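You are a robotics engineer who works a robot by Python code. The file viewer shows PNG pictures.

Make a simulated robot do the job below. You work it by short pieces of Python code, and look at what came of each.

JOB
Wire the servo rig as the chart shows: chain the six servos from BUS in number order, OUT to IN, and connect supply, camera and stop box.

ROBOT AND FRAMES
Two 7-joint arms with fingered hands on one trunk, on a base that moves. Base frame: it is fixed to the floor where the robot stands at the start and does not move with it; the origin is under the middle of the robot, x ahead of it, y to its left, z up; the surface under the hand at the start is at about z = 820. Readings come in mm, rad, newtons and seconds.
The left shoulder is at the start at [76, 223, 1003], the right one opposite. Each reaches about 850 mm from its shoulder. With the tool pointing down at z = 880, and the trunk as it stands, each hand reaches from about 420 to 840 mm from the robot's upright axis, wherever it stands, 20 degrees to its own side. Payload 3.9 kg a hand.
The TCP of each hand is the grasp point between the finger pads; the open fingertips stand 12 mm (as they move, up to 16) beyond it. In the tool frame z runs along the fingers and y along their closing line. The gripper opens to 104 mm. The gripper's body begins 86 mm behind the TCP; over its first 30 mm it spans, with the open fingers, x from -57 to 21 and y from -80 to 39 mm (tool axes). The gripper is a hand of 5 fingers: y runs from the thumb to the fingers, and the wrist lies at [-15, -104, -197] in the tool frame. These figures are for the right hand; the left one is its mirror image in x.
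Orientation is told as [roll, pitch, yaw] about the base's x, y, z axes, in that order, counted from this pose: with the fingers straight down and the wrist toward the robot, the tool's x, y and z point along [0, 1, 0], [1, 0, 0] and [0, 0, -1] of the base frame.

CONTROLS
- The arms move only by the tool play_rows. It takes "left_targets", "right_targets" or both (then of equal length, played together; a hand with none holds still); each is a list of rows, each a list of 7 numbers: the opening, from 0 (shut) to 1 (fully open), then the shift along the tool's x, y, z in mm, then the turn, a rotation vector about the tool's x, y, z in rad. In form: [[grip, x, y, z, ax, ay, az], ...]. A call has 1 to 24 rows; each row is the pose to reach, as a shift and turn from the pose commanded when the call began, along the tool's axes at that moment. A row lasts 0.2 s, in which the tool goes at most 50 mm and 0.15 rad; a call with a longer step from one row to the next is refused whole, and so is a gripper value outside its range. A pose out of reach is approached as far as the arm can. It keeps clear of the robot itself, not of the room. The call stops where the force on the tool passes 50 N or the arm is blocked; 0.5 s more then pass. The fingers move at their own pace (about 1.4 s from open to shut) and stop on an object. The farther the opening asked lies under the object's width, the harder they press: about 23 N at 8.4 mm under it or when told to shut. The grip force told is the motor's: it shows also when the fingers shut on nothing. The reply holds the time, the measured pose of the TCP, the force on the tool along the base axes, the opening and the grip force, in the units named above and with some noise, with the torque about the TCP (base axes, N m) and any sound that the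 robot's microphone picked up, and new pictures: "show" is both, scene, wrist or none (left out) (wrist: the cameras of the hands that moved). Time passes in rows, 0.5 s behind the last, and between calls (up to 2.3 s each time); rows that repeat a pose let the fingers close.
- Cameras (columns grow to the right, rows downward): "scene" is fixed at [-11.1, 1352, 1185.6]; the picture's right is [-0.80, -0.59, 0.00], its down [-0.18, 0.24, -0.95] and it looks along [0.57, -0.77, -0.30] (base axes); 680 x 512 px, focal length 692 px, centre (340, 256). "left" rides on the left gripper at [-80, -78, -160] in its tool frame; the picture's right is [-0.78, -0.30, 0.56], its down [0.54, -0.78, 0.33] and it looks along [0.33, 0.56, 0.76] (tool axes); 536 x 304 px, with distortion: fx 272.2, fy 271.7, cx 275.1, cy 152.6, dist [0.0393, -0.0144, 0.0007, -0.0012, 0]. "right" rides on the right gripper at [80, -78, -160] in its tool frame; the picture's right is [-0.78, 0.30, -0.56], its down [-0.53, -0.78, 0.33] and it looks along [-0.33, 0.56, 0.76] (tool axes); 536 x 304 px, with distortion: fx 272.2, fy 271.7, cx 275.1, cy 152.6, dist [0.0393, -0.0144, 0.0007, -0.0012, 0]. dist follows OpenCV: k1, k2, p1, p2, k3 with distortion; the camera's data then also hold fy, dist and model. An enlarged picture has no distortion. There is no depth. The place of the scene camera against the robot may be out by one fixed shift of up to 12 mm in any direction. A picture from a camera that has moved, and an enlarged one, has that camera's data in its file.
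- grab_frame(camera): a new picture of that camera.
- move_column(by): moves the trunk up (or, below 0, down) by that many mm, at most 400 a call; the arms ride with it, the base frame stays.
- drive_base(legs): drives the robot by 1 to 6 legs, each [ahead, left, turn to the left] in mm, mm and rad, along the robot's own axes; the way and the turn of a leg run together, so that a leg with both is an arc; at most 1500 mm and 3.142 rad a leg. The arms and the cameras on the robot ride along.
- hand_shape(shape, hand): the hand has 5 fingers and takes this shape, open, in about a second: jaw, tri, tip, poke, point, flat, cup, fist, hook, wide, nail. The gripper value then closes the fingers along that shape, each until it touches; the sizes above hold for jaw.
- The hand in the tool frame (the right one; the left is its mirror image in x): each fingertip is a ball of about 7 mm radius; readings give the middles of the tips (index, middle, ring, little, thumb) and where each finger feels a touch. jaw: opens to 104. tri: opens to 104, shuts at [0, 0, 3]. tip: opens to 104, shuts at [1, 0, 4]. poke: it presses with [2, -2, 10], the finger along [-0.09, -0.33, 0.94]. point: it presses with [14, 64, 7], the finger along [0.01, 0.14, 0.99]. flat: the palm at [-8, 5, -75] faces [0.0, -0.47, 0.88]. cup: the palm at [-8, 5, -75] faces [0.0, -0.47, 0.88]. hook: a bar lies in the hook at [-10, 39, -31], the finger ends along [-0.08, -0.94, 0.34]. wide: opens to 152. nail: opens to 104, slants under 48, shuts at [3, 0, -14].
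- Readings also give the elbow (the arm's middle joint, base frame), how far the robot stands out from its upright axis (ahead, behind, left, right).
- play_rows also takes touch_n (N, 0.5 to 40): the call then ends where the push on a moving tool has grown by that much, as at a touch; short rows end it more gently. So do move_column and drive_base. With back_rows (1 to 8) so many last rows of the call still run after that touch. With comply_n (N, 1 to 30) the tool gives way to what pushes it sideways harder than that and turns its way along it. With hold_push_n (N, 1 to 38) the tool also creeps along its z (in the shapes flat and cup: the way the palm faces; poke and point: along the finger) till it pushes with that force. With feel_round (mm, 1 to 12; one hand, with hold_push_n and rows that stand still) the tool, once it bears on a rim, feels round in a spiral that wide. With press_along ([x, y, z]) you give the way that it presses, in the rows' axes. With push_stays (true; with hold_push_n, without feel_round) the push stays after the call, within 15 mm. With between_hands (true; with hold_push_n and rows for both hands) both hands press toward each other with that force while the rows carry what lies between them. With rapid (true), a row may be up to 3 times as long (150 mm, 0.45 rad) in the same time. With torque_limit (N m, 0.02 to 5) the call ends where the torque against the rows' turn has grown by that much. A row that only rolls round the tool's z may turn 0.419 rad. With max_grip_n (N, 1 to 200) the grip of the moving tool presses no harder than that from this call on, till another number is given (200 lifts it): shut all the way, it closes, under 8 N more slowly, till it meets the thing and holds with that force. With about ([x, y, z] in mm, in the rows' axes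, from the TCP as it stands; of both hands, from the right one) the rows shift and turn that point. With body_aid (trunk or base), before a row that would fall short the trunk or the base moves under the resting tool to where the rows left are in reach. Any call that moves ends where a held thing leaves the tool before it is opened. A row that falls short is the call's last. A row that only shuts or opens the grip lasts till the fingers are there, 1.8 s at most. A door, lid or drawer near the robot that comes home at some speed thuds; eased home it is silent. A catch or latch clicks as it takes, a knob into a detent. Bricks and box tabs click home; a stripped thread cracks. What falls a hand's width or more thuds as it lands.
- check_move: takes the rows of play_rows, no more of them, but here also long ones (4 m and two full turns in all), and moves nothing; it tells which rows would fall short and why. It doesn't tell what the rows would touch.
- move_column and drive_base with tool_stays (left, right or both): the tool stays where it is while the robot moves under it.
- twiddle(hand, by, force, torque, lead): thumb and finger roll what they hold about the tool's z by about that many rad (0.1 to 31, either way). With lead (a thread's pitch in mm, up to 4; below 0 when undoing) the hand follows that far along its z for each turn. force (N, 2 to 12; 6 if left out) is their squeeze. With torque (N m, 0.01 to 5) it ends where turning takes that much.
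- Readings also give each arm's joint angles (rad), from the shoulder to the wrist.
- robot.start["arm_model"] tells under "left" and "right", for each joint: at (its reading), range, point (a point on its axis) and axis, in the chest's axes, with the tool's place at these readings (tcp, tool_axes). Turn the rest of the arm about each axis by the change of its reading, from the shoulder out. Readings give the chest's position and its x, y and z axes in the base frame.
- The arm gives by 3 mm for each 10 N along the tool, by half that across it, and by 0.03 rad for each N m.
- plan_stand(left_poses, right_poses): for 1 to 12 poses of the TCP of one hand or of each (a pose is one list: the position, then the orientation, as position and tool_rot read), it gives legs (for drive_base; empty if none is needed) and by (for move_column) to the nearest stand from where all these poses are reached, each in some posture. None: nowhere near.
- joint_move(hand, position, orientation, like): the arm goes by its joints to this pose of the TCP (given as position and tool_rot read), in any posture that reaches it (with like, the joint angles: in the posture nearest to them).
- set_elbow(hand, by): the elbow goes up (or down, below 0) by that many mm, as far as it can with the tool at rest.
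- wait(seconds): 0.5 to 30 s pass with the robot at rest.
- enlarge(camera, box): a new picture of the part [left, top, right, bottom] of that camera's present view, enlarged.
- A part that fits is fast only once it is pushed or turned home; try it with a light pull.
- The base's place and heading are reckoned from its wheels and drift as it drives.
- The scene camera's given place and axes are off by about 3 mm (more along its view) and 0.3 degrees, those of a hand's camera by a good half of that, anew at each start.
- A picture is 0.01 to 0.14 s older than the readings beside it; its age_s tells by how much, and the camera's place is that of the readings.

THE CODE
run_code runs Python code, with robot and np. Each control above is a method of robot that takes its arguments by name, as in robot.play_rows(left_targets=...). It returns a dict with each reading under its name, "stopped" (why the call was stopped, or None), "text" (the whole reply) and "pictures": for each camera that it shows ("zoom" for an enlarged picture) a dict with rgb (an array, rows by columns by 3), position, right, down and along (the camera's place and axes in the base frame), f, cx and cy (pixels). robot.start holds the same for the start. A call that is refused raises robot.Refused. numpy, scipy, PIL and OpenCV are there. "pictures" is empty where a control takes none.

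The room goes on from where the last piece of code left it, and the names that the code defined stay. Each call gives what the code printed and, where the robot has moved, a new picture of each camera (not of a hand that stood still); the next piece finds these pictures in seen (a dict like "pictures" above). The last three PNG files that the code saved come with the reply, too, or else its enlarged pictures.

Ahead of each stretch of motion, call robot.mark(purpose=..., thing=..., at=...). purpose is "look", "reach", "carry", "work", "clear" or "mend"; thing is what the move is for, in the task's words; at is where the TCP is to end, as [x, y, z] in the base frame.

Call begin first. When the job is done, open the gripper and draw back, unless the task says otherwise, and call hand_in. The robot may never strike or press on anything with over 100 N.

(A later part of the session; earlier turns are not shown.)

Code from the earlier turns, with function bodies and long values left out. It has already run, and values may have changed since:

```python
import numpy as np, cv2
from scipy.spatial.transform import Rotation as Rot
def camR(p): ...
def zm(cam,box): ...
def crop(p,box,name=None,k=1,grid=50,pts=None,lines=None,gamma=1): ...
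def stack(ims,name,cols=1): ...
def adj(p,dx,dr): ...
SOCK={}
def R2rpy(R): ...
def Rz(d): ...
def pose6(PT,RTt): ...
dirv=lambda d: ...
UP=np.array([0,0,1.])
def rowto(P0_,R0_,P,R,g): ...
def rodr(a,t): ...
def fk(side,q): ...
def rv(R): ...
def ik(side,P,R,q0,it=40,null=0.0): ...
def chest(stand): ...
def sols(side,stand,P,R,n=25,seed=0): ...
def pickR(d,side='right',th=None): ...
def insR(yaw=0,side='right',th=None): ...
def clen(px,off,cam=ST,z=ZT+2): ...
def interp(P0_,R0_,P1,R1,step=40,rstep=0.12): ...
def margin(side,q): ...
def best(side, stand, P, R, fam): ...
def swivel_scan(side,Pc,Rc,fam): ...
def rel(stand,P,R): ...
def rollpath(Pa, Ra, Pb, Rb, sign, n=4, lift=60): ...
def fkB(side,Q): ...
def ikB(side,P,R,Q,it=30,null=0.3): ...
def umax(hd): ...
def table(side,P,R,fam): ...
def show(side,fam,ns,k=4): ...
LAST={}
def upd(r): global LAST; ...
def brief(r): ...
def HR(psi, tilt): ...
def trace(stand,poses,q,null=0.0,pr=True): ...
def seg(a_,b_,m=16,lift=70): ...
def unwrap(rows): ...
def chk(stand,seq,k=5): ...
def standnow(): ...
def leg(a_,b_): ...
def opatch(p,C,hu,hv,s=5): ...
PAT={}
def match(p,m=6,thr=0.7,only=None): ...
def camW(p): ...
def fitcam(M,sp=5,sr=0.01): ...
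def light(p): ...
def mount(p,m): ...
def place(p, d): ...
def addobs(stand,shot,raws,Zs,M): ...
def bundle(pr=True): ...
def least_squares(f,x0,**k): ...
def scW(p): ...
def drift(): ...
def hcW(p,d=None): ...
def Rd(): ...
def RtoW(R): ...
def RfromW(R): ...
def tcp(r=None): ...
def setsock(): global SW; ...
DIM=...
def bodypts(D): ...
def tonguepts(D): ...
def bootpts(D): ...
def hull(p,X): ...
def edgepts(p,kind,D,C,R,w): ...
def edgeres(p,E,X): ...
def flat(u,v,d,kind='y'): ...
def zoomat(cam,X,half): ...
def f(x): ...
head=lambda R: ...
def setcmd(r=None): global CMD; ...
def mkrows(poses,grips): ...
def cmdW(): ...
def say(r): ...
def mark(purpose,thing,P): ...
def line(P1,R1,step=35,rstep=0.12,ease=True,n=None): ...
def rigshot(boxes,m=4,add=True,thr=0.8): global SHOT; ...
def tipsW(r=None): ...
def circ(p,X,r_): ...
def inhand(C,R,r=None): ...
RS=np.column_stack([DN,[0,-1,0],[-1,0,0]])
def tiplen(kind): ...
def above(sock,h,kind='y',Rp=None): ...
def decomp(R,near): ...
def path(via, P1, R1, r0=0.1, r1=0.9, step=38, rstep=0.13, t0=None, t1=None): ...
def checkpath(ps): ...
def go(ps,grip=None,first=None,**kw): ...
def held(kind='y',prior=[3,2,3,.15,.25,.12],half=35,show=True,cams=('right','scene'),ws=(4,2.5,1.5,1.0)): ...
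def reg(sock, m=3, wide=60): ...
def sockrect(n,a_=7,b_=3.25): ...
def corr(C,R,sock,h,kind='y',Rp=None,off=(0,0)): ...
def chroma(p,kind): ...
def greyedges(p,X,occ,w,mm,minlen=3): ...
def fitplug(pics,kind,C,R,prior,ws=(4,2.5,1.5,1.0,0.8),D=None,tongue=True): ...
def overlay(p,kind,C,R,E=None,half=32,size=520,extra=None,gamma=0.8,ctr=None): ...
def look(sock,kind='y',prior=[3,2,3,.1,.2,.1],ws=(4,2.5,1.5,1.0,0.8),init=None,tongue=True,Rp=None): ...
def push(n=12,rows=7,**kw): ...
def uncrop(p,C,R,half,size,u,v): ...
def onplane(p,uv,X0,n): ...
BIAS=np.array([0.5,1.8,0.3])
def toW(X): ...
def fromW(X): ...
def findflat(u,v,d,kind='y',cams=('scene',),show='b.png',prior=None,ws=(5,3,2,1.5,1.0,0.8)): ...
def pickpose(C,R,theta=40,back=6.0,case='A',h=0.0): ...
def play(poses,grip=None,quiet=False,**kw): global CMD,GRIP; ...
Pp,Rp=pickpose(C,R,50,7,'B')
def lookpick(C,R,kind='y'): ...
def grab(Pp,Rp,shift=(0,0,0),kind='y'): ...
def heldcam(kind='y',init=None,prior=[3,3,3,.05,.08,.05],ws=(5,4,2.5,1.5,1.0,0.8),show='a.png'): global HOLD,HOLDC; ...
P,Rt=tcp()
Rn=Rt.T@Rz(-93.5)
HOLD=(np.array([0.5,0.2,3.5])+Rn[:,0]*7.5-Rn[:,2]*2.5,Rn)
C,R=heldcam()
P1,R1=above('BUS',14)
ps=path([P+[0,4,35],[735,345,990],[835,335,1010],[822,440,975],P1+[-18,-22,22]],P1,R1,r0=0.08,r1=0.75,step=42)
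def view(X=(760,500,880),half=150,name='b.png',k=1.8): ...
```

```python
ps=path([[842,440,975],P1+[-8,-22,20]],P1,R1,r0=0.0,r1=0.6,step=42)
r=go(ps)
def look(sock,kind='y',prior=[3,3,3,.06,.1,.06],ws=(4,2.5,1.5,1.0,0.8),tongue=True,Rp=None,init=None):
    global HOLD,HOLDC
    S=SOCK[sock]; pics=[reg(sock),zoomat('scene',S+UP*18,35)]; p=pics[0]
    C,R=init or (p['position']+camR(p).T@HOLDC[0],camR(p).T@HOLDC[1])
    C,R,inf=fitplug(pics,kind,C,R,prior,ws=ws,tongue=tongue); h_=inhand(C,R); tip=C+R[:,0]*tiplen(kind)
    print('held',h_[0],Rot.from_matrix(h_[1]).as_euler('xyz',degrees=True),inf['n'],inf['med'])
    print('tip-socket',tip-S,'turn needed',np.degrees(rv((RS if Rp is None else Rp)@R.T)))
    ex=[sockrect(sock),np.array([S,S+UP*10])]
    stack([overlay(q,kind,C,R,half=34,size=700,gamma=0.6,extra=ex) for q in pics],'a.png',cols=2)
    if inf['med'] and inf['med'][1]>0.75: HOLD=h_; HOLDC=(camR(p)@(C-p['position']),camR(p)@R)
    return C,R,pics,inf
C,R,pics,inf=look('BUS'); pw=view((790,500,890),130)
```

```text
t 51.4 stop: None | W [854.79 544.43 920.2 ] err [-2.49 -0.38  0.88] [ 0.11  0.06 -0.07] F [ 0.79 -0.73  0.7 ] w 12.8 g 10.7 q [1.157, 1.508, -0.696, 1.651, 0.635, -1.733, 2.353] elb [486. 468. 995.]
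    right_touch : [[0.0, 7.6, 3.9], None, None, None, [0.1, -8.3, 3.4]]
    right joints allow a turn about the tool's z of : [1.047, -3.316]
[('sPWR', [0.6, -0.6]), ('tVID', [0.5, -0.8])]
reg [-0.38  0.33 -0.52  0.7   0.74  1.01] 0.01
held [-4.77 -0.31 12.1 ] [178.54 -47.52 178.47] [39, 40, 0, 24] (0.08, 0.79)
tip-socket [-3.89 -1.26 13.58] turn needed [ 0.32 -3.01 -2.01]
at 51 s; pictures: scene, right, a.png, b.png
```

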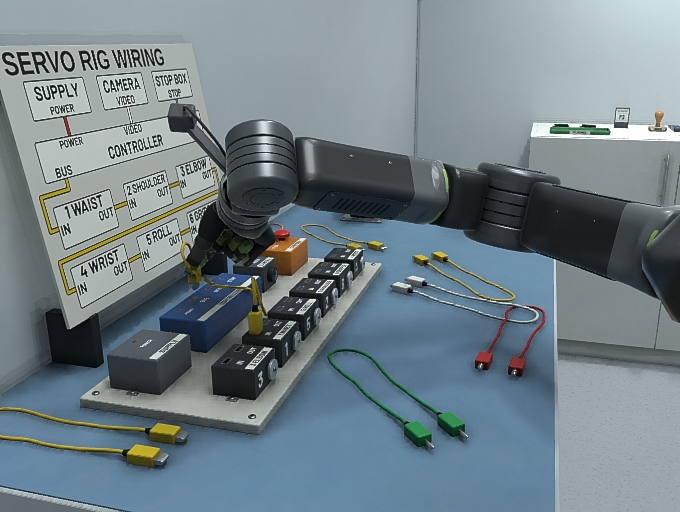

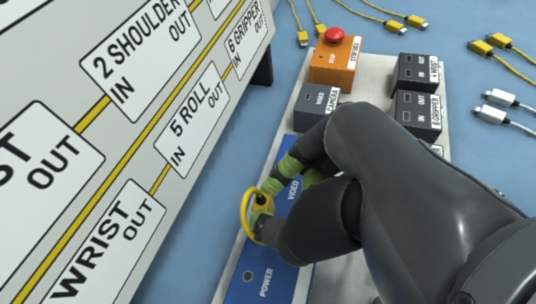

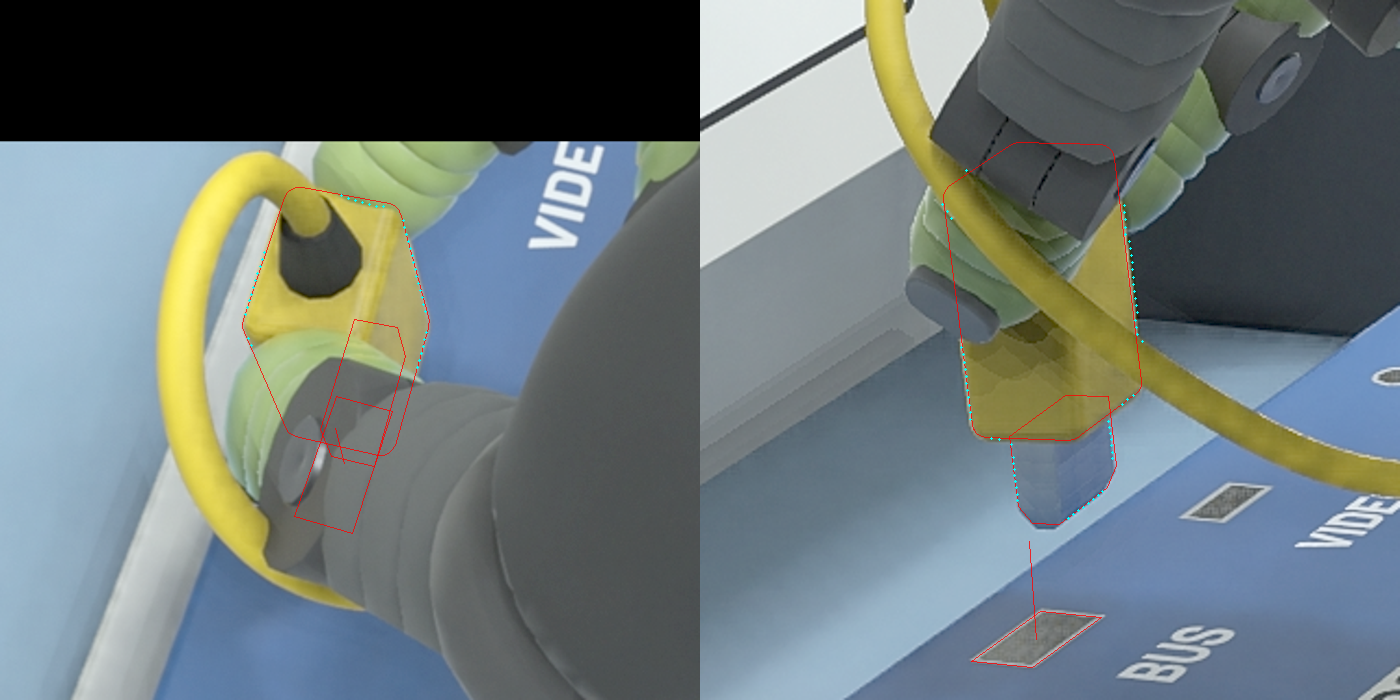

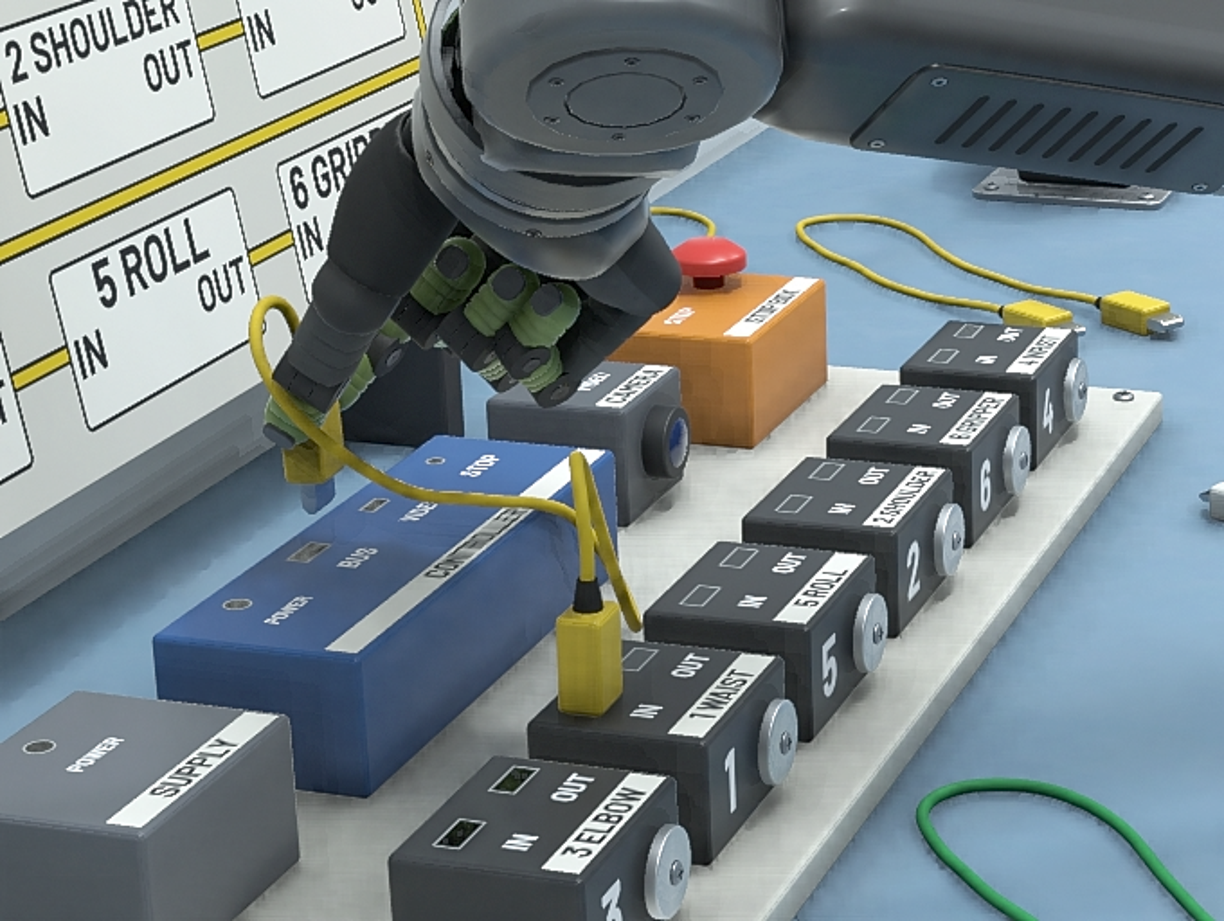

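```python
def reg(sock,m=4,wide=75,extra=None):
    S=SOCK[sock]; near=[n for n,v in PAT.items() if np.linalg.norm(v[0]-S)<260]
    pw=zoomat('right',S+[-5,0,8],wide); pz=zoomat('right',S+[-4,0,18],33)
    M=match(pw,m=m+3,thr=0.75,only=near)+match(pz,m=m+3,thr=0.75,only=near)
    if len(M)<4:
        for b_ in (extra or [[260,20,450,150],[160,190,360,304],[100,60,300,200]]): M+=match(hcW(zm('right',b_)),m=m+3,thr=0.8,only=near)
    if len(M)>=2:
        x,rms=fitcam(M,2.0,0.004); print('reg',[a[0] for a in M],x*[1,1,1,1e3,1e3,1e3],round(rms,2)); pz=adj(pz,x[:3],x[3:])
    else: print('NO REGISTRATION')
    return pz
C,R,pics,inf=look('BUS')
mark('work','yellow cable plug into controller BUS',corr(C,R,'BUS',-9)[0])
r=play(line(*corr(C,R,'BUS',2.5),n=4))
C,R,pics,inf=look('BUS',ws=(2.5,1.5,1,.8))
```

```text
reg ['sPWR', 'tPWR', 'tVID', 'tVID'] [-0.32  0.24 -0.82  0.46  0.64  0.79] 0.06
held [-4.79 -0.27 12.15] [178.79 -47.54 177.87] [39, 40, 0, 24] (0.06, 0.8)
tip-socket [-3.86 -1.46 13.53] turn needed [ 0.72 -2.98 -2.22]
t 52.6 stop: None | W [857.32 546.9  908.4 ] err [ 0.44  1.29 -0.57] [0.12 0.15 0.16] F [ 0.01 -1.39  0.3 ] w 12.8 g 10.4 q [1.121, 1.513, -0.716, 1.669, 0.621, -1.705, 2.463] elb [483. 469. 991.]
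    right_touch : [[0.3, 8.2, 5.1], None, None, None, [0.7, -8.4, 2.6]]
    right joints allow a turn about the tool's z of : [1.047, -6.283]
reg ['t2OUT', 'sPWR', 'tPWR', 'tVID', 'tVID'] [-1.07  1.07 -1.1   1.65 -0.05  1.75] 0.07
held [-4.51 -0.17 10.73] [175.97 -47.85 178.09] [30, 35, 1, 25] (0.04, 0.96)
tip-socket [-0.29  1.32  3.16] turn needed [-0.26  0.16 -2.82]
at 53 s; pictures: scene, right, a.png
```

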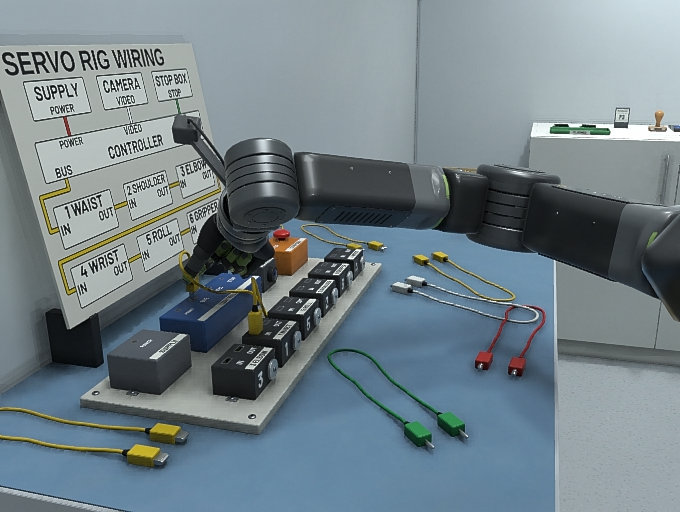

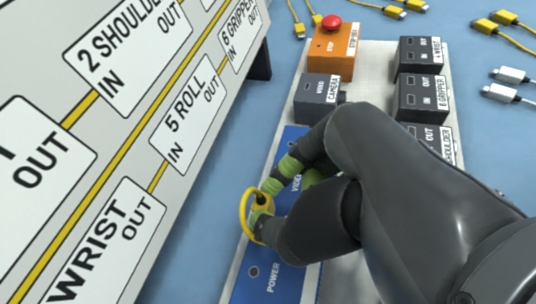

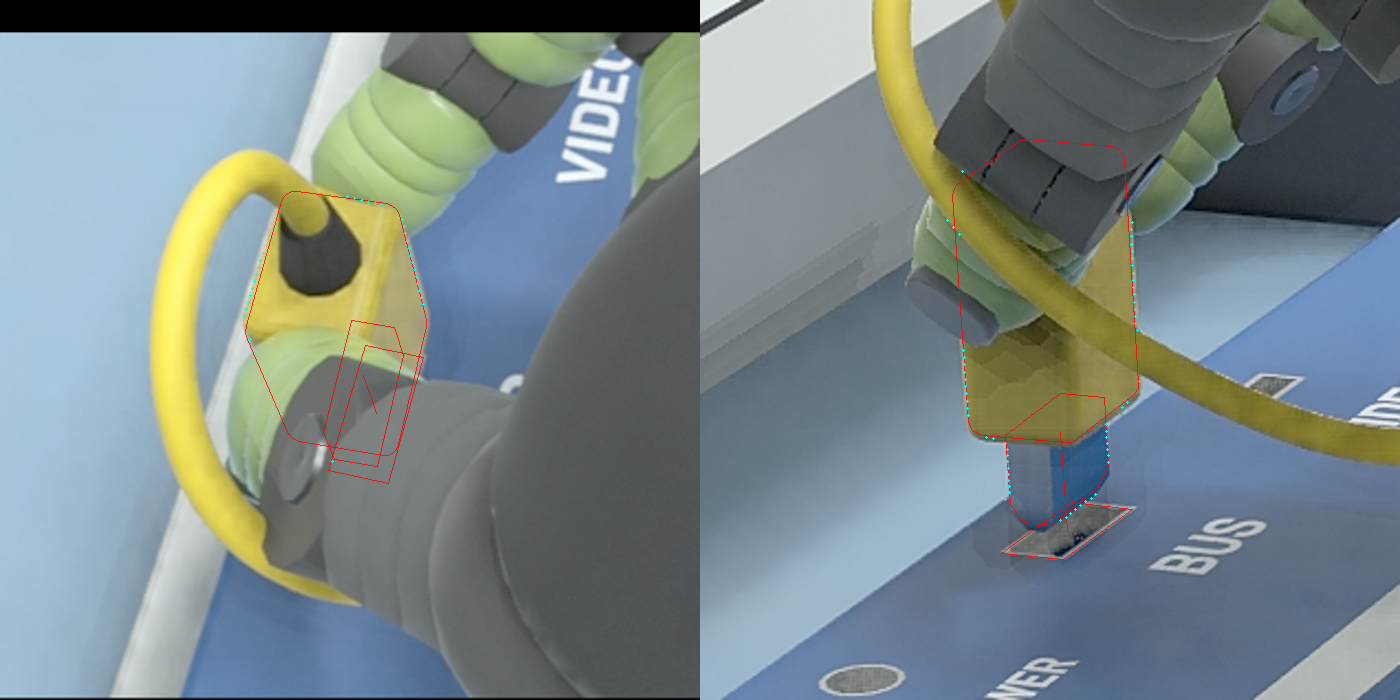

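```python
def partial(R,k=(1,1,0)):
    w=rv(RS@R.T)*k; return Rot.from_rotvec(w).as_matrix()@R
def feed(C,R,sock,kind='y',k=(1,1,0.3),Rp=None,touch=4.5,hs=(2.0,1,0,-1,-2,-3,-4,-5,-6,-7,-8)):
    Rp=partial(R,k) if Rp is None else Rp; h0=(C+R[:,0]*tiplen(kind)-SOCK[sock])[2]; z0=tcp()[0][2]
    r=play([corr(C,R,sock,h_,kind,Rp) for h_ in hs if h_<h0+0.3],touch_n=touch)
    d=h0+tcp()[0][2]-z0; print('depth by arm',round(d,1)); return d
d=feed(C,R,'BUS',k=(1,1,0))
C,R,pics,inf=look('BUS',tongue=False,ws=(2.5,1.5,1,.8))
```

```text
t 55.2 stop: stopped in row 11 (right hand): the force on the tool changed by as much as was asked; the commanded pose now lies on the row's line, as far along as the tool got | W [857.64 546.89 902.4 ] err [-0.06  1.17  5.15] [ 0.13 -0.39  0.11] F [ 0.46 -0.49  2.3 ] w 11.6 g 22.5 q [1.105, 1.518, -0.723, 1.67, 0.623, -1.688, 2.48] elb [482. 471. 995.]
    right_touch : [[1.0, 8.6, 2.6], None, None, None, [0.3, -8.1, 2.3]]
    right joints allow a turn about the tool's z of : [1.047, -6.283]
    stopped in row 11 (right hand) : the force on the tool changed by as much as was asked; the commanded pose now lies on the row's line, as far along as the tool got
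depth by arm -2.8
reg ['s2OUT', 't2OUT', 'sPWR', 'tPWR'] [-0.92  1.5  -0.97  1.47  0.9  -0.  ] 0.07
held [-4.07 -0.21  9.48] [176.91 -45.8  177.  ] [29, 33, 0, 0] (0.07, 0.89)
tip-socket [-1.14  1.01 -1.6 ] turn needed [ 0.54 -1.69 -2.78]
at 55 s; pictures: scene, right, a.png
```

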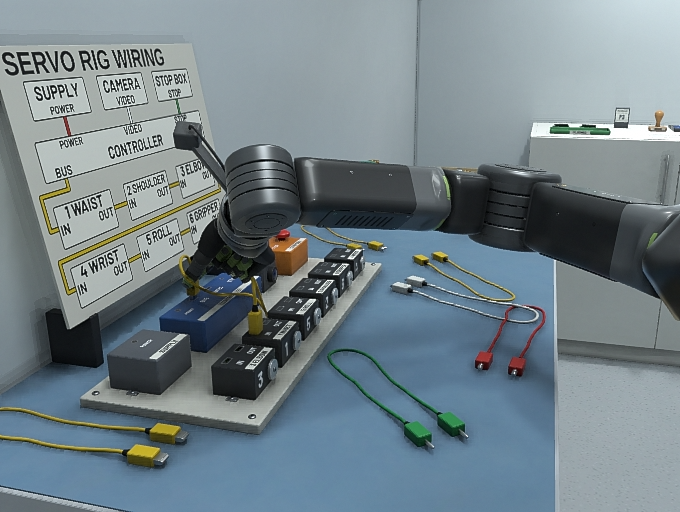

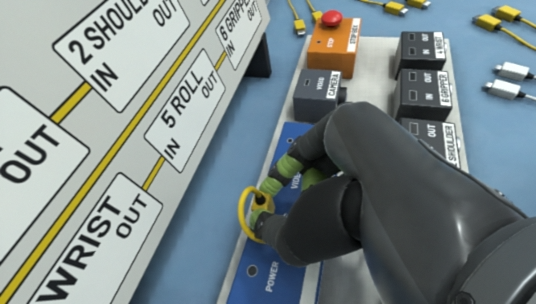

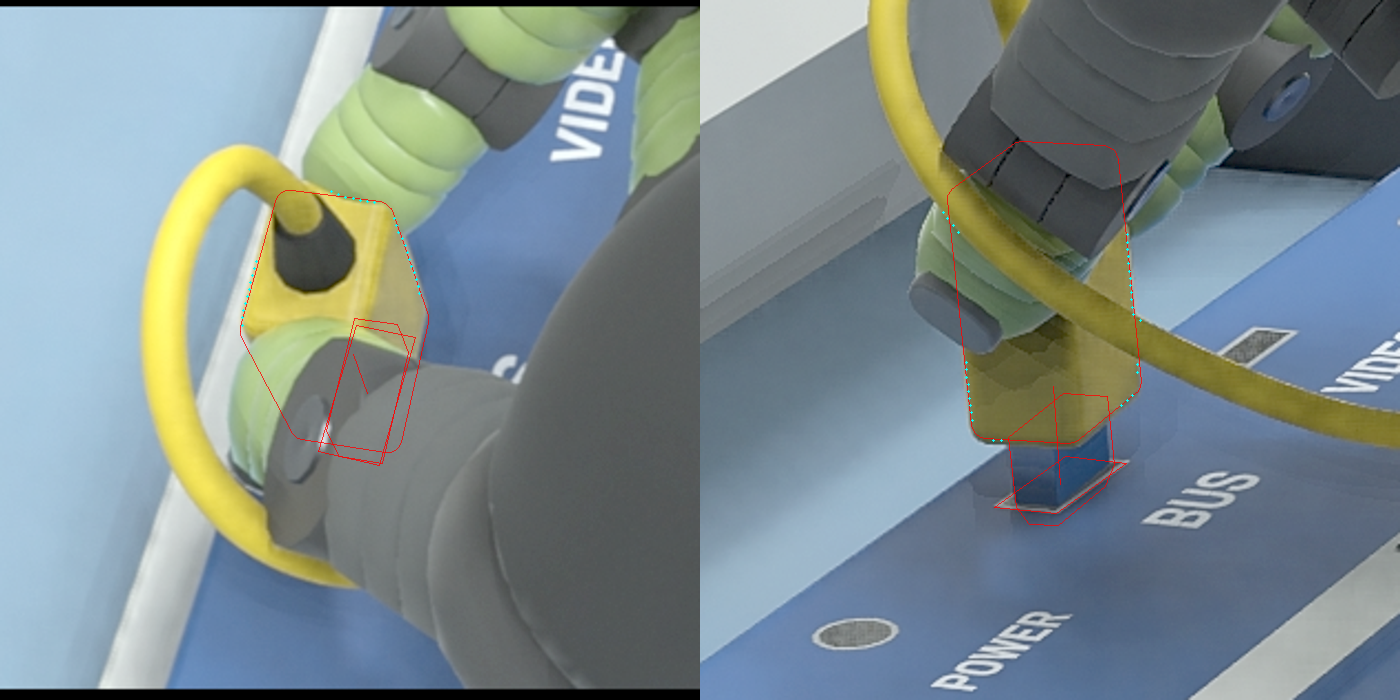

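```python
r=push(14,rows=10)
def seated(sock,kind='y',name='a.png',cams=('scene',)):
    C=SOCK[sock]+UP*DIM[kind][0]/2; pics=[zoomat(c_,C,30) for c_ in cams]
    C2,R2,inf=fitplug(pics[:1],kind,C,RS,[3,.15,.15,.01,.02,.02],ws=(3,2,1.2,.8),tongue=False); print(sock,'gap',round((C2-C)[2],2),inf['n'],inf['med'])
    ims=[overlay(p,kind,C,RS,half=26,size=560,gamma=0.6) for p in pics]
    if name: stack(ims,name,cols=2)
    return (C2-C)[2],ims[0]
seated('BUS')
```

```text
t 57.4 stop: None | W [857.08 546.24 894.9 ] err [-0.56 -0.64 -7.5 ] [-0.02 -0.4  -0.07] F [-0.58  0.43 12.3 ] w 11.7 g 22.8 q [1.08, 1.529, -0.737, 1.676, 0.623, -1.663, 2.515] elb [482. 465. 999.]
    right_mean force : [-0.46, 0.27, 8.52]
    right_touch : [[0.9, 8.1, 3.0], None, None, None, [1.6, -8.2, 1.5]]
    right joints allow a turn about the tool's z of : [1.047, -2.094]
    heard : snap
BUS gap 0.37 [32, 0] (0.11, 0.88)
at 57 s; pictures: scene, right, a.png
```

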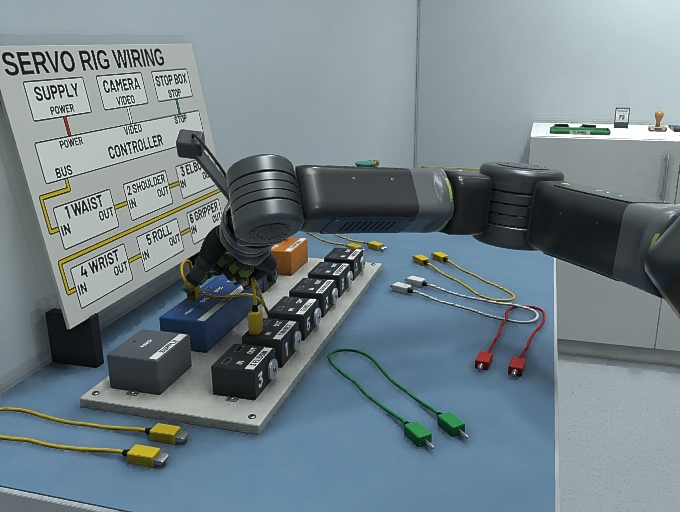

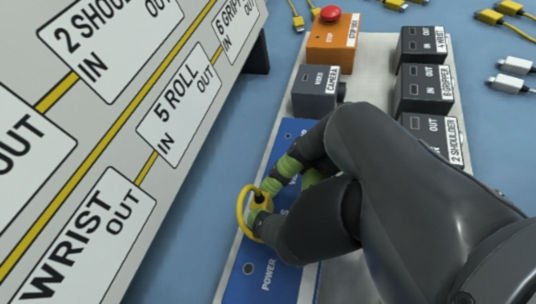

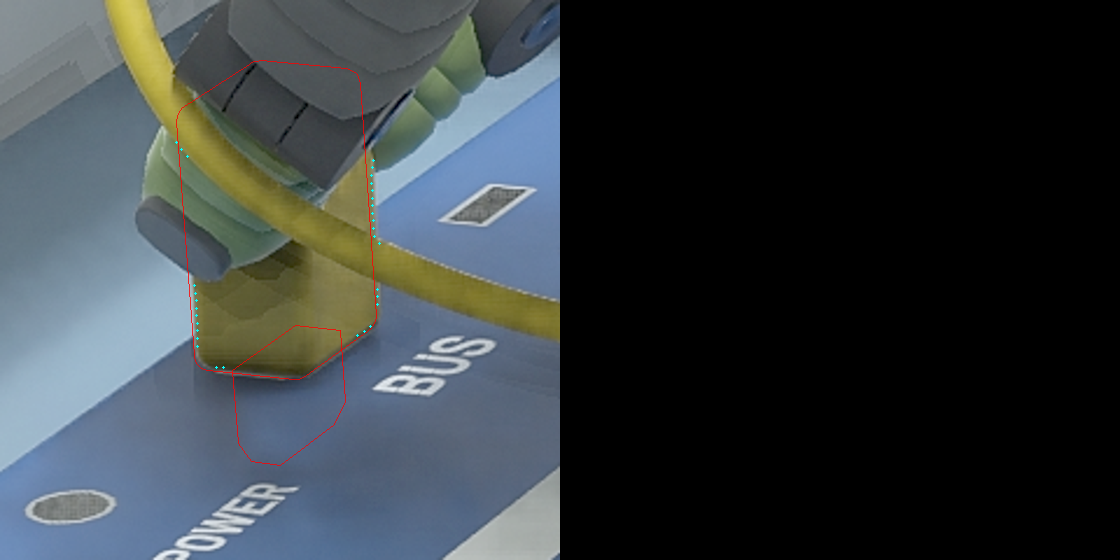

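```python
C,R=findflat(777.6,769.7,-177.5,show=None); Cy,Ry=C,R
Pp,Rp=pickpose(C,R,25,8.0,'A'); print(Pp,decomp(Rp,80))
def release(grip=0.24,relax=None,out=45,up=30,side=0):
    Pc,Rc=cmdW(); f_=LAST['right_force'][2]; relax=0.4*max(f_,0) if relax is None else relax; b_=Pc+UP*relax
    ds=np.array([[0,0,0],[0,0,0],[-.09,.09,.12],[-.3,.3,.3],[-.62,.62,.6],[-1,1,1]])*[out,side,up]
    return [(b_+d,Rc) for d in ds]
mark('clear','yellow cable plug in controller BUS',cmdW()[0]+[-35,0,50])
r=play(release(out=35,up=45),grip=0.22)
mark('reach','second yellow cable plug',Pp)
ps=path([[790,600,975],[770,720,950],Pp+[0,0,55]],Pp+UP*15,Rp,r0=0.0,r1=0.85,rstep=0.138); print(len(ps),checkpath(ps))
for p,q in ps[::2]: print(p.round(),np.round(decomp(q,80)[:2]),'cam',(p+q@[80,-78,-160]).round(),'wrist',(p+q@[-15,-104,-197]).round())
pw=view((790,600,890),130)
```

```text
plug [776.6  768.81 827.73] -178.1 [77, 22] (0.11, 0.84)
[787.22 768.66 834.71] (np.float64(181.88853269134898), np.float64(25.000000000000004), array([0., 0., 0.]))
t 59.8 stop: None | W [825.17 544.38 937.  ] err [ 3.09 -1.86 -7.82] [-0.03  0.69  0.02] F [-0.42 -0.27  0.1 ] w 21.1 g 0.1 q [1.119, 1.609, -0.679, 1.792, 0.702, -1.77, 2.482] elb [ 463.  453. 1015.]
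    right joints allow a turn about the tool's z of : [0.873, -6.283]
26 every row is in reach
[816. 555. 949.] [ 4. 42.] cam [ 764.  626. 1124.] wrist [ 667.  646. 1089.]
[801. 576. 967.] [19. 40.] cam [ 737.  632. 1142.] wrist [ 637.  625. 1110.]
[792. 593. 974.] [35. 39.] cam [ 719.  633. 1151.] wrist [ 624.  600. 1121.]
[787. 610. 975.] [50. 37.] cam [ 708.  633. 1152.] wrist [ 625.  575. 1124.]
[782. 629. 973.] [66. 36.] cam [ 702.  634. 1151.] wrist [ 637.  555. 1125.]
[779. 648. 970.] [81. 34.] cam [ 700.  636. 1148.] wrist [ 658.  542. 1126.]
[775. 667. 966.] [96. 33.] cam [ 702.  639. 1145.] wrist [ 686.  537. 1125.]
[772. 686. 962.] [112.  32.] cam [ 707.  644. 1141.] wrist [ 720.  541. 1123.]
[771. 704. 956.] [127.  30.] cam [ 716.  649. 1135.] wrist [ 756.  553. 1120.]
[770. 721. 950.] [142.  29.] cam [ 728.  656. 1129.] wrist [ 793.  573. 1116.]
[774. 739. 938.] [158.  27.] cam [ 746.  666. 1117.] wrist [ 830.  604. 1106.]
[782. 759. 916.] [173.  26.] cam [ 770.  682. 1095.] wrist [ 868.  643. 1087.]
[787. 769. 869.] [182.  25.] cam [ 785.  691. 1048.] wrist [ 887.  668. 1041.]
at 60 s; pictures: scene, right, b.png
```

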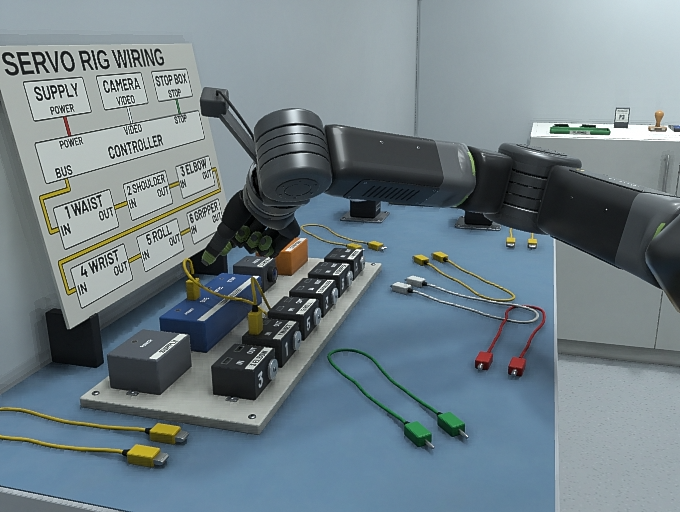

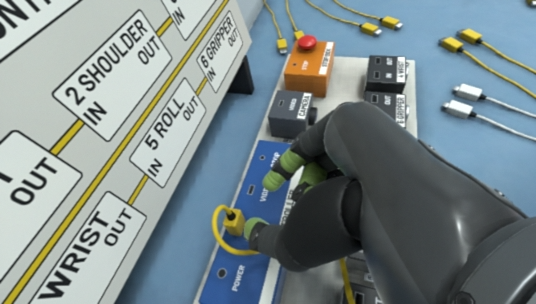

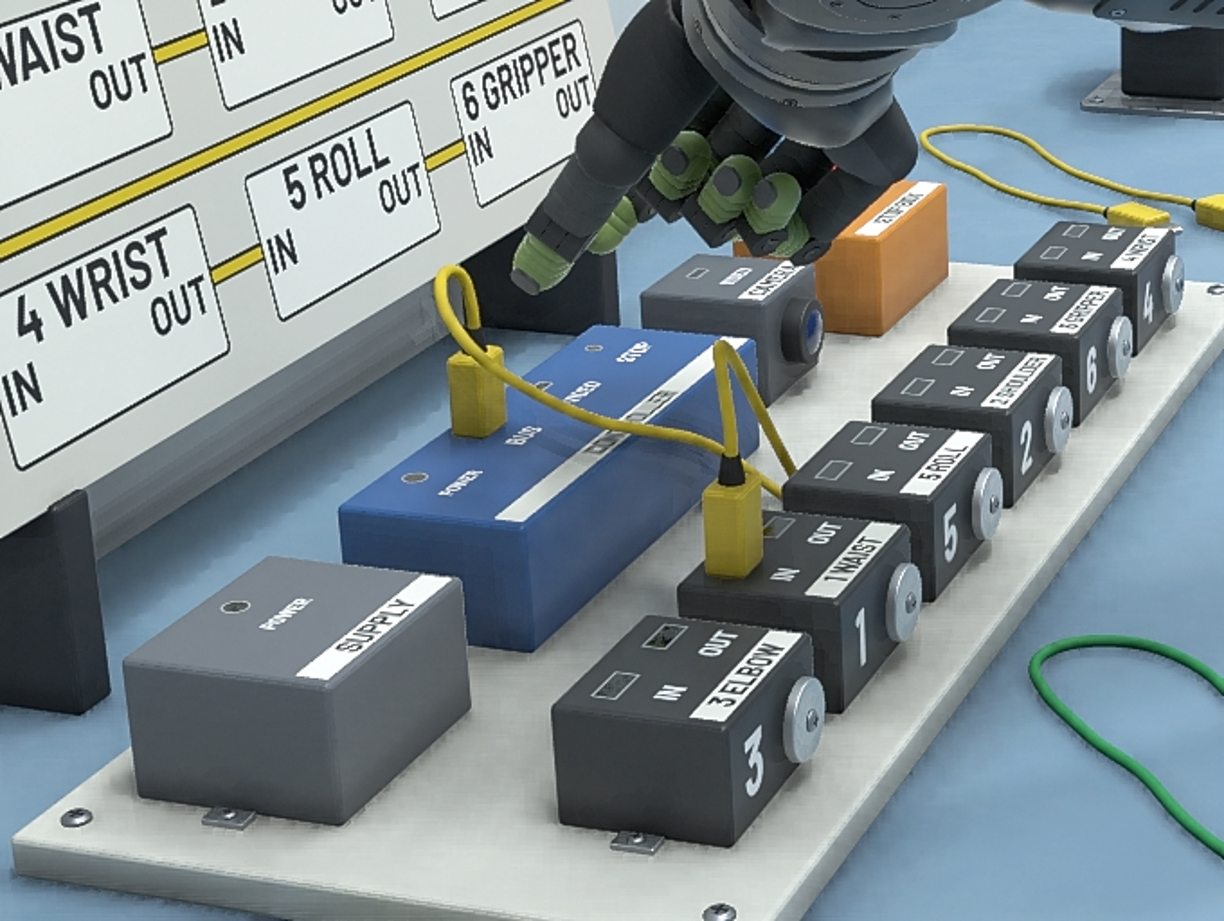

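```python
ps=path([[790,600,970],[770,715,945],Pp+[-3,-3,55]],Pp+UP*16+[0,0.5,0],Rp,r0=0.0,r1=0.92,rstep=0.146); print(len(ps))
r=go(ps,grip=0.215)
lookpick(Cy,Ry)
```

```text
24
t 65.1 stop: None | W [790.01 770.31 848.8 ] err [ 2.79  1.15 -1.91] [-0.23 -0.08  0.21] F [-0.71 -0.48  0.2 ] w 21.0 g 0.1 q [1.639, 0.897, -0.902, 0.546, 1.81, -1.96, -1.07] elb [588. 639. 984.]
    right joints allow a turn about the tool's z of : [3.142, 0.0]
hand camera sees plug at [778.39 766.73 827.72] 173.8 [23, 27] (0.15, 0.84)
tips [787.57 789.42 845.45] [788.71 751.44 846.49]
at 65 s; pictures: scene, right, a.png
```

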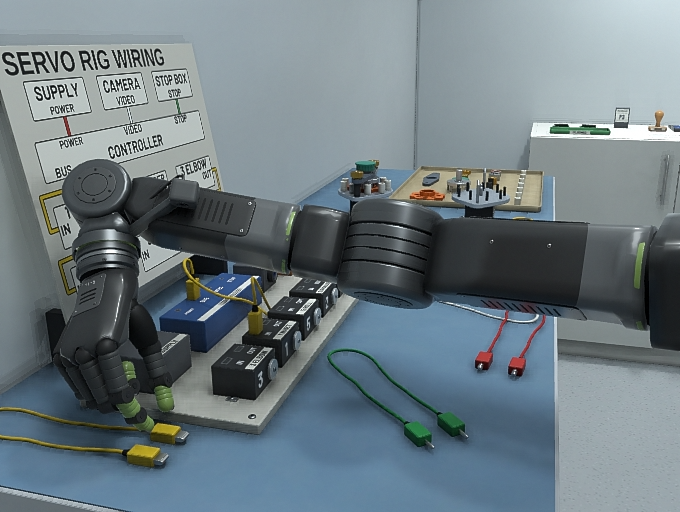

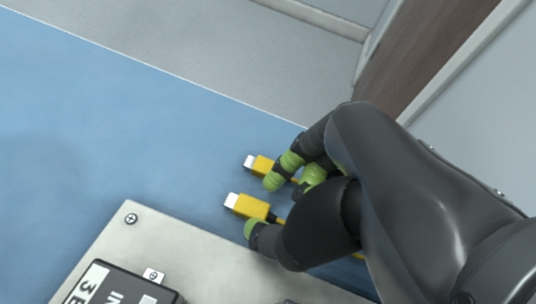

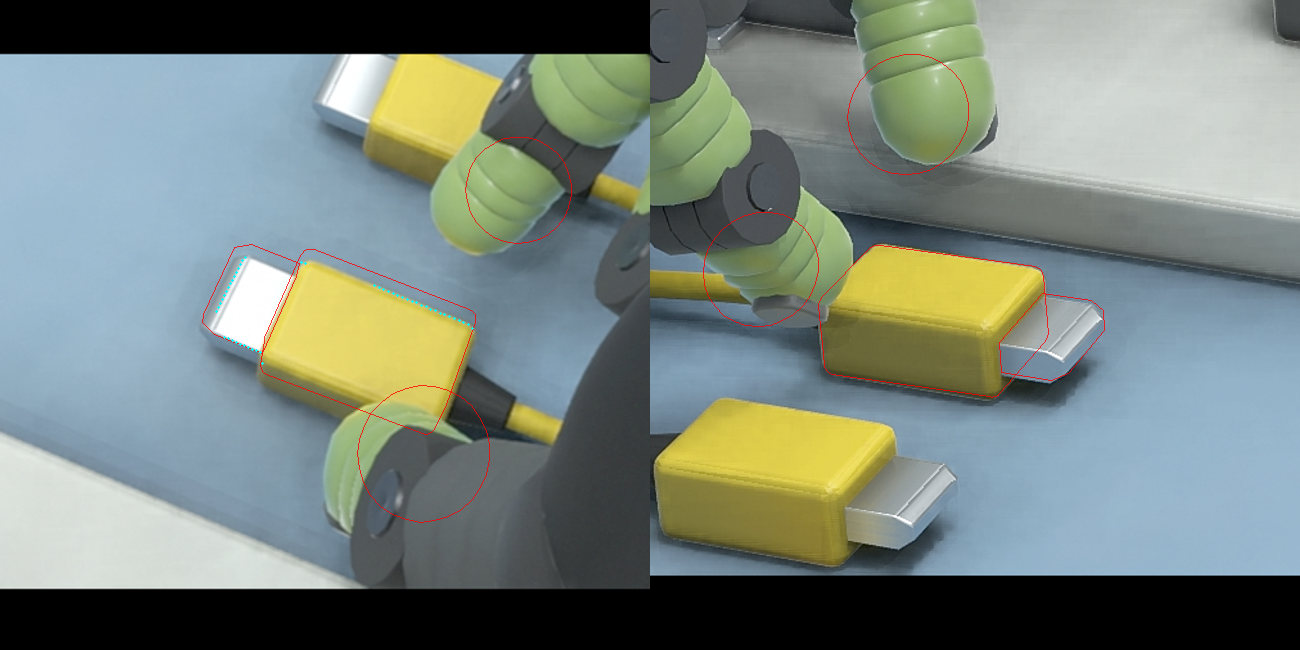

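```python
Pc,Rc=cmdW(); r=grab(np.array([Pc[0]+0.5,Pc[1],Pp[2]]),Rp)
P,Rt=tcp(); Rn=Rt.T@Ry; HOLD=(np.array([0.5,-1.0,4.5])+Rn[:,0]*8-Rn[:,2]*2.5,Rn); print(HOLD[0])
C,R=heldcam(); pb=zoomat('scene',Cy+UP*8,35); crop(pb,[0,0,680,512],'b.png',grid=0,gamma=0.7)
```

```text
t 67.9 stop: stopped in row 10 (right hand): the force on the tool changed by as much as was asked; the commanded pose now lies on the row's line, as far along as the tool got | W [788.95 771.46 833.9 ] err [-1.56  1.15  3.19] [ 0.23 -0.01 -0.53] F [-0.18 -0.47 -0.3 ] w 20.9 g 0.0 q [1.597, 0.901, -0.887, 0.553, 1.819, -1.932, -1.08] elb [584. 633. 972.]
    right_touch : [None, None, None, None, [-6.5, -21.6, 12.1]]
    right joints allow a turn about the tool's z of : [3.142, 0.0]
    stopped in row 10 (right hand) : the force on the tool changed by as much as was asked; the commanded pose now lies on the row's line, as far along as the tool got
touch height error -0.8
t 70.0 stop: None | W [788.13 770.7  831.9 ] err [-0.82 -0.76 -2.  ] [0. 0. 0.] F [ 0.07  0.19 -0.1 ] w 10.3 g 10.8 q [1.59, 0.908, -0.883, 0.565, 1.824, -1.932, -1.075] elb [584. 631. 970.]
    right_mean force : [-0.04, -0.01, 0.23]
    right_touch : [[1.2, 7.5, 4.3], None, None, None, [1.4, -8.6, 3.5]]
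    right joints allow a turn about the tool's z of : [3.142, 0.0]
[2.5, 11.0, 3.6] [0.8, -15.5, 3.7]
[ 6.72 -1.08 10.12]
held (hand cam) [ 5.64 -0.65 14.25] [176.96 -20.78   5.18] [29, 14] (0.2, 0.6)
at 70 s; pictures: scene, right, a.png, b.png
```

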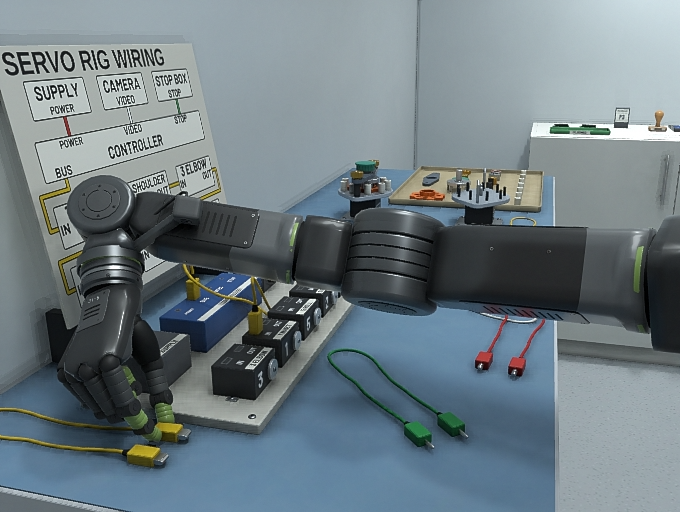

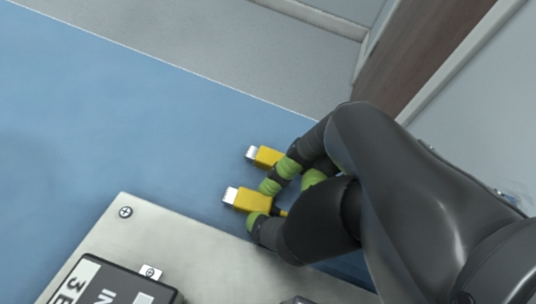

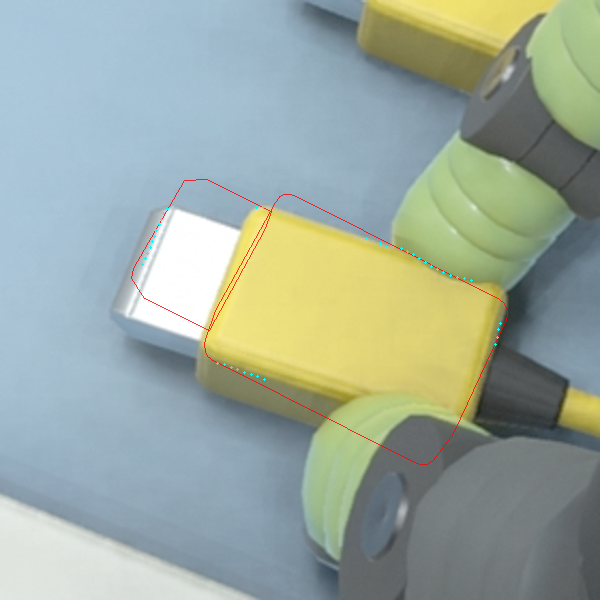

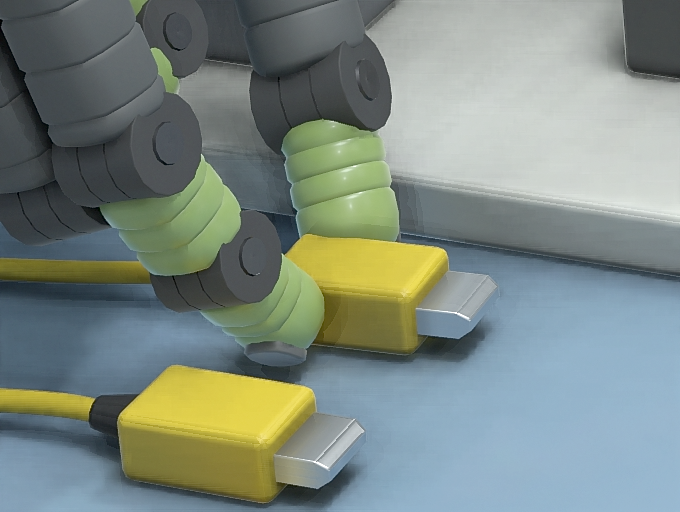

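```python
YHI=0.16
def chroma(p,kind):
    k='chr3_%s%.2f'%(kind,YHI)
    if k not in p:
        I=cv2.GaussianBlur(p['rgb'].astype(np.float32),(0,0),0.7); s=I.sum(2)+30; R_,G_,B_=I[...,0],I[...,1],I[...,2]
        p[k]={'y':lambda:np.clip((R_-B_-2.5*np.maximum(0,G_-R_-0.02*s))/s,-0.02,YHI)/YHI,'r':lambda:np.clip((R_-G_)/s,0,0.2)/0.2,'g':lambda:np.clip((G_-np.maximum(R_*1.5,B_))/s,0,0.1)/0.1,'w':lambda:np.clip(I.min(2)/np.maximum(I.max(2),1)-0.7,0,0.2)/0.2*np.clip((s-180)/120,0,1)}[kind]()
    return p[k]
P,Rt=tcp(); HOLD=(np.array([0.5,-2.5,4.5])+Rn[:,0]*8.5-Rn[:,2]*2.5,Rn)
C,R=heldcam()
P1,R1=above('1OUT',13); print(P1,decomp(R1,80))
ps=path([P+[-4,0,35],[725,735,935],[690,640,945],P1+[-28,5,14]],P1,R1,r0=0.05,r1=0.8,step=42); print(len(ps),checkpath(ps))
for p,q in ps[::2]: print(p.round(),np.round(decomp(q,80)[:2]),'cam',(p+q@[80,-78,-160]).round(),'wrist',(p+q@[-15,-104,-197]).round())
```

```text
held (hand cam) [ 6.89 -3.    9.95] [-176.2   -29.25   -2.59] [50, 34] (0.05, 0.89)
[745.84 581.76 912.65] (np.float64(182.5374066779625), np.float64(-60.74084123783287), array([-0.02,  0.  ,  0.03]))
15 every row is in reach
[787. 771. 853.] [181.  24.] cam [ 781.  692. 1032.] wrist [ 884.  668. 1026.]
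[767. 764. 899.] [181.  10.] cam [ 717.  684. 1070.] wrist [ 817.  660. 1090.]
[739. 747. 926.] [181.  -5.] cam [ 647.  666. 1078.] wrist [ 739.  641. 1123.]
[720. 728. 937.] [181. -19.] cam [ 593.  645. 1060.] wrist [ 671.  620. 1126.]
[704. 698. 942.] [182. -34.] cam [ 551.  614. 1028.] wrist [ 610.  587. 1111.]
[692. 657. 945.] [182. -49.] cam [522. 572. 988.] wrist [ 558.  544. 1083.]
[704. 601. 936.] [183. -61.] cam [529. 515. 941.] wrist [ 544.  485. 1041.]
[746. 582. 913.] [183. -61.] cam [571. 496. 918.] wrist [ 586.  466. 1018.]
at 70 s; pictures: scene, a.png
```

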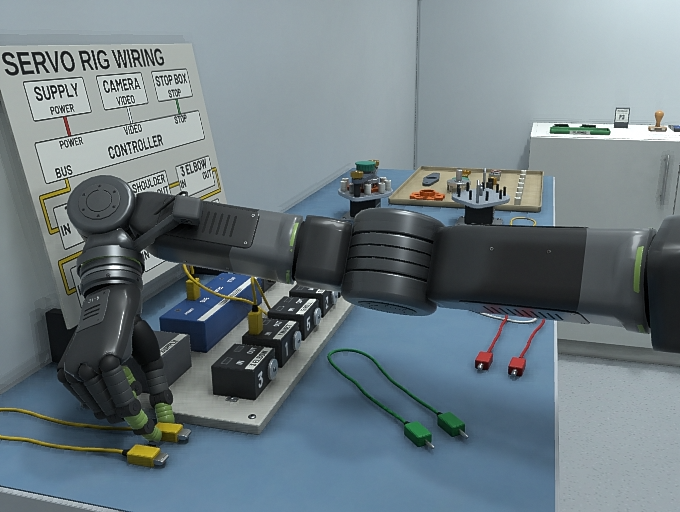

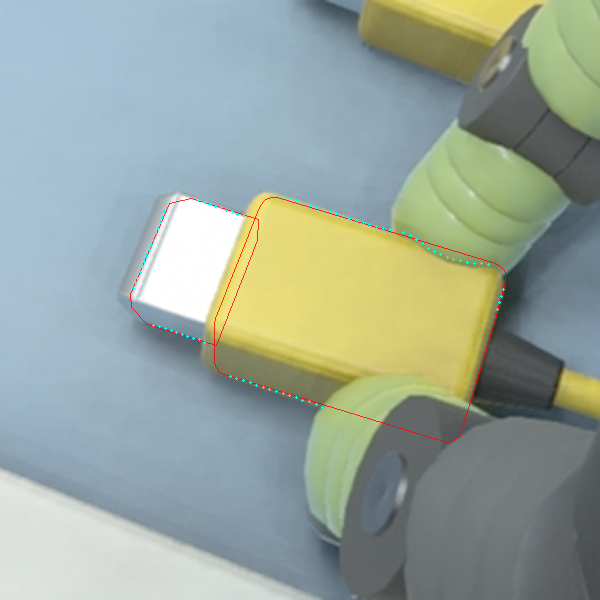

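```python
def heldcam(kind='y',init=None,prior=[3,3,3,.03,.01,.05],ws=(4,2.5,1.5,1.0,0.8),show='a.png',tongue=False):
    global HOLD,HOLDC
    P,Rt=tcp(); C,R=init or (P-BIAS+Rt@HOLD[0],Rt@HOLD[1])
    p=zoomat('right',C+R[:,0]*5,32); C,R,inf=fitplug([p],kind,C,R,prior,ws=ws,tongue=tongue)
    HOLDC=(camR(p)@(C-p['position']),camR(p)@R); HOLD=inhand(C+BIAS,R)
    print('held (hand cam)',HOLD[0],Rot.from_matrix(HOLD[1]).as_euler('xyz',degrees=True),inf['n'],inf['med'])
    if show: overlay(p,kind,C,R,half=30,size=500,gamma=0.6).save(show)
    return C,R
HOLD=(HOLD[0]+[0.7,0,-0.7],Rn); C,R=heldcam(show='c.png')
P1,R1=above('1OUT',13); print(P1,decomp(R1,80))
mark('carry','second yellow cable plug to servo 1 OUT',P1)
ps=path([P+[-4,0,35],[725,735,935],[692,640,942],P1+[-28,4,12]],P1,R1,r0=0.05,r1=0.8,step=42)
r=go(ps)
C,R,pics,inf=look('1OUT'); pw=view((760,680,880),130)
```

```text
held (hand cam) [ 7.95 -3.93  8.82] [-179.85  -24.76    0.01] [52, 0] (0.12, 0.88)
[746.56 583.35 912.58] (np.float64(180.1575167709691), np.float64(-65.24221324207642), array([ 0.,  0., -0.]))
t 74.5 stop: None | W [749.02 582.5  914.4 ] err [ 2.46 -0.86  1.82] [-0.22  0.21  0.4 ] F [ 0.76 -0.82  0.5 ] w 10.2 g 10.2 q [1.944, 2.189, -1.587, 1.944, 2.162, -0.579, -1.972] elb [286. 390. 978.]
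    right_touch : [[1.2, 6.8, 3.5], None, None, None, [1.3, -9.3, 3.0]]
    right joints allow a turn about the tool's z of : [2.618, -4.887]
reg ['t1IN', 't1OUT', 't5IN', 'l1', 't1OUT', 'tPWR'] [2.66 0.73 0.95 2.62 4.03 3.12] 0.06
held [ 8.54 -1.27  9.61] [-179.37  -27.31   -1.78] [48, 2, 35, 16] (0.06, 0.74)
tip-socket [ 3.78  1.13 13.96] turn needed [ 1.8   2.35 -0.71]
at 74 s; pictures: scene, right, c.png, a.png, b.png
```

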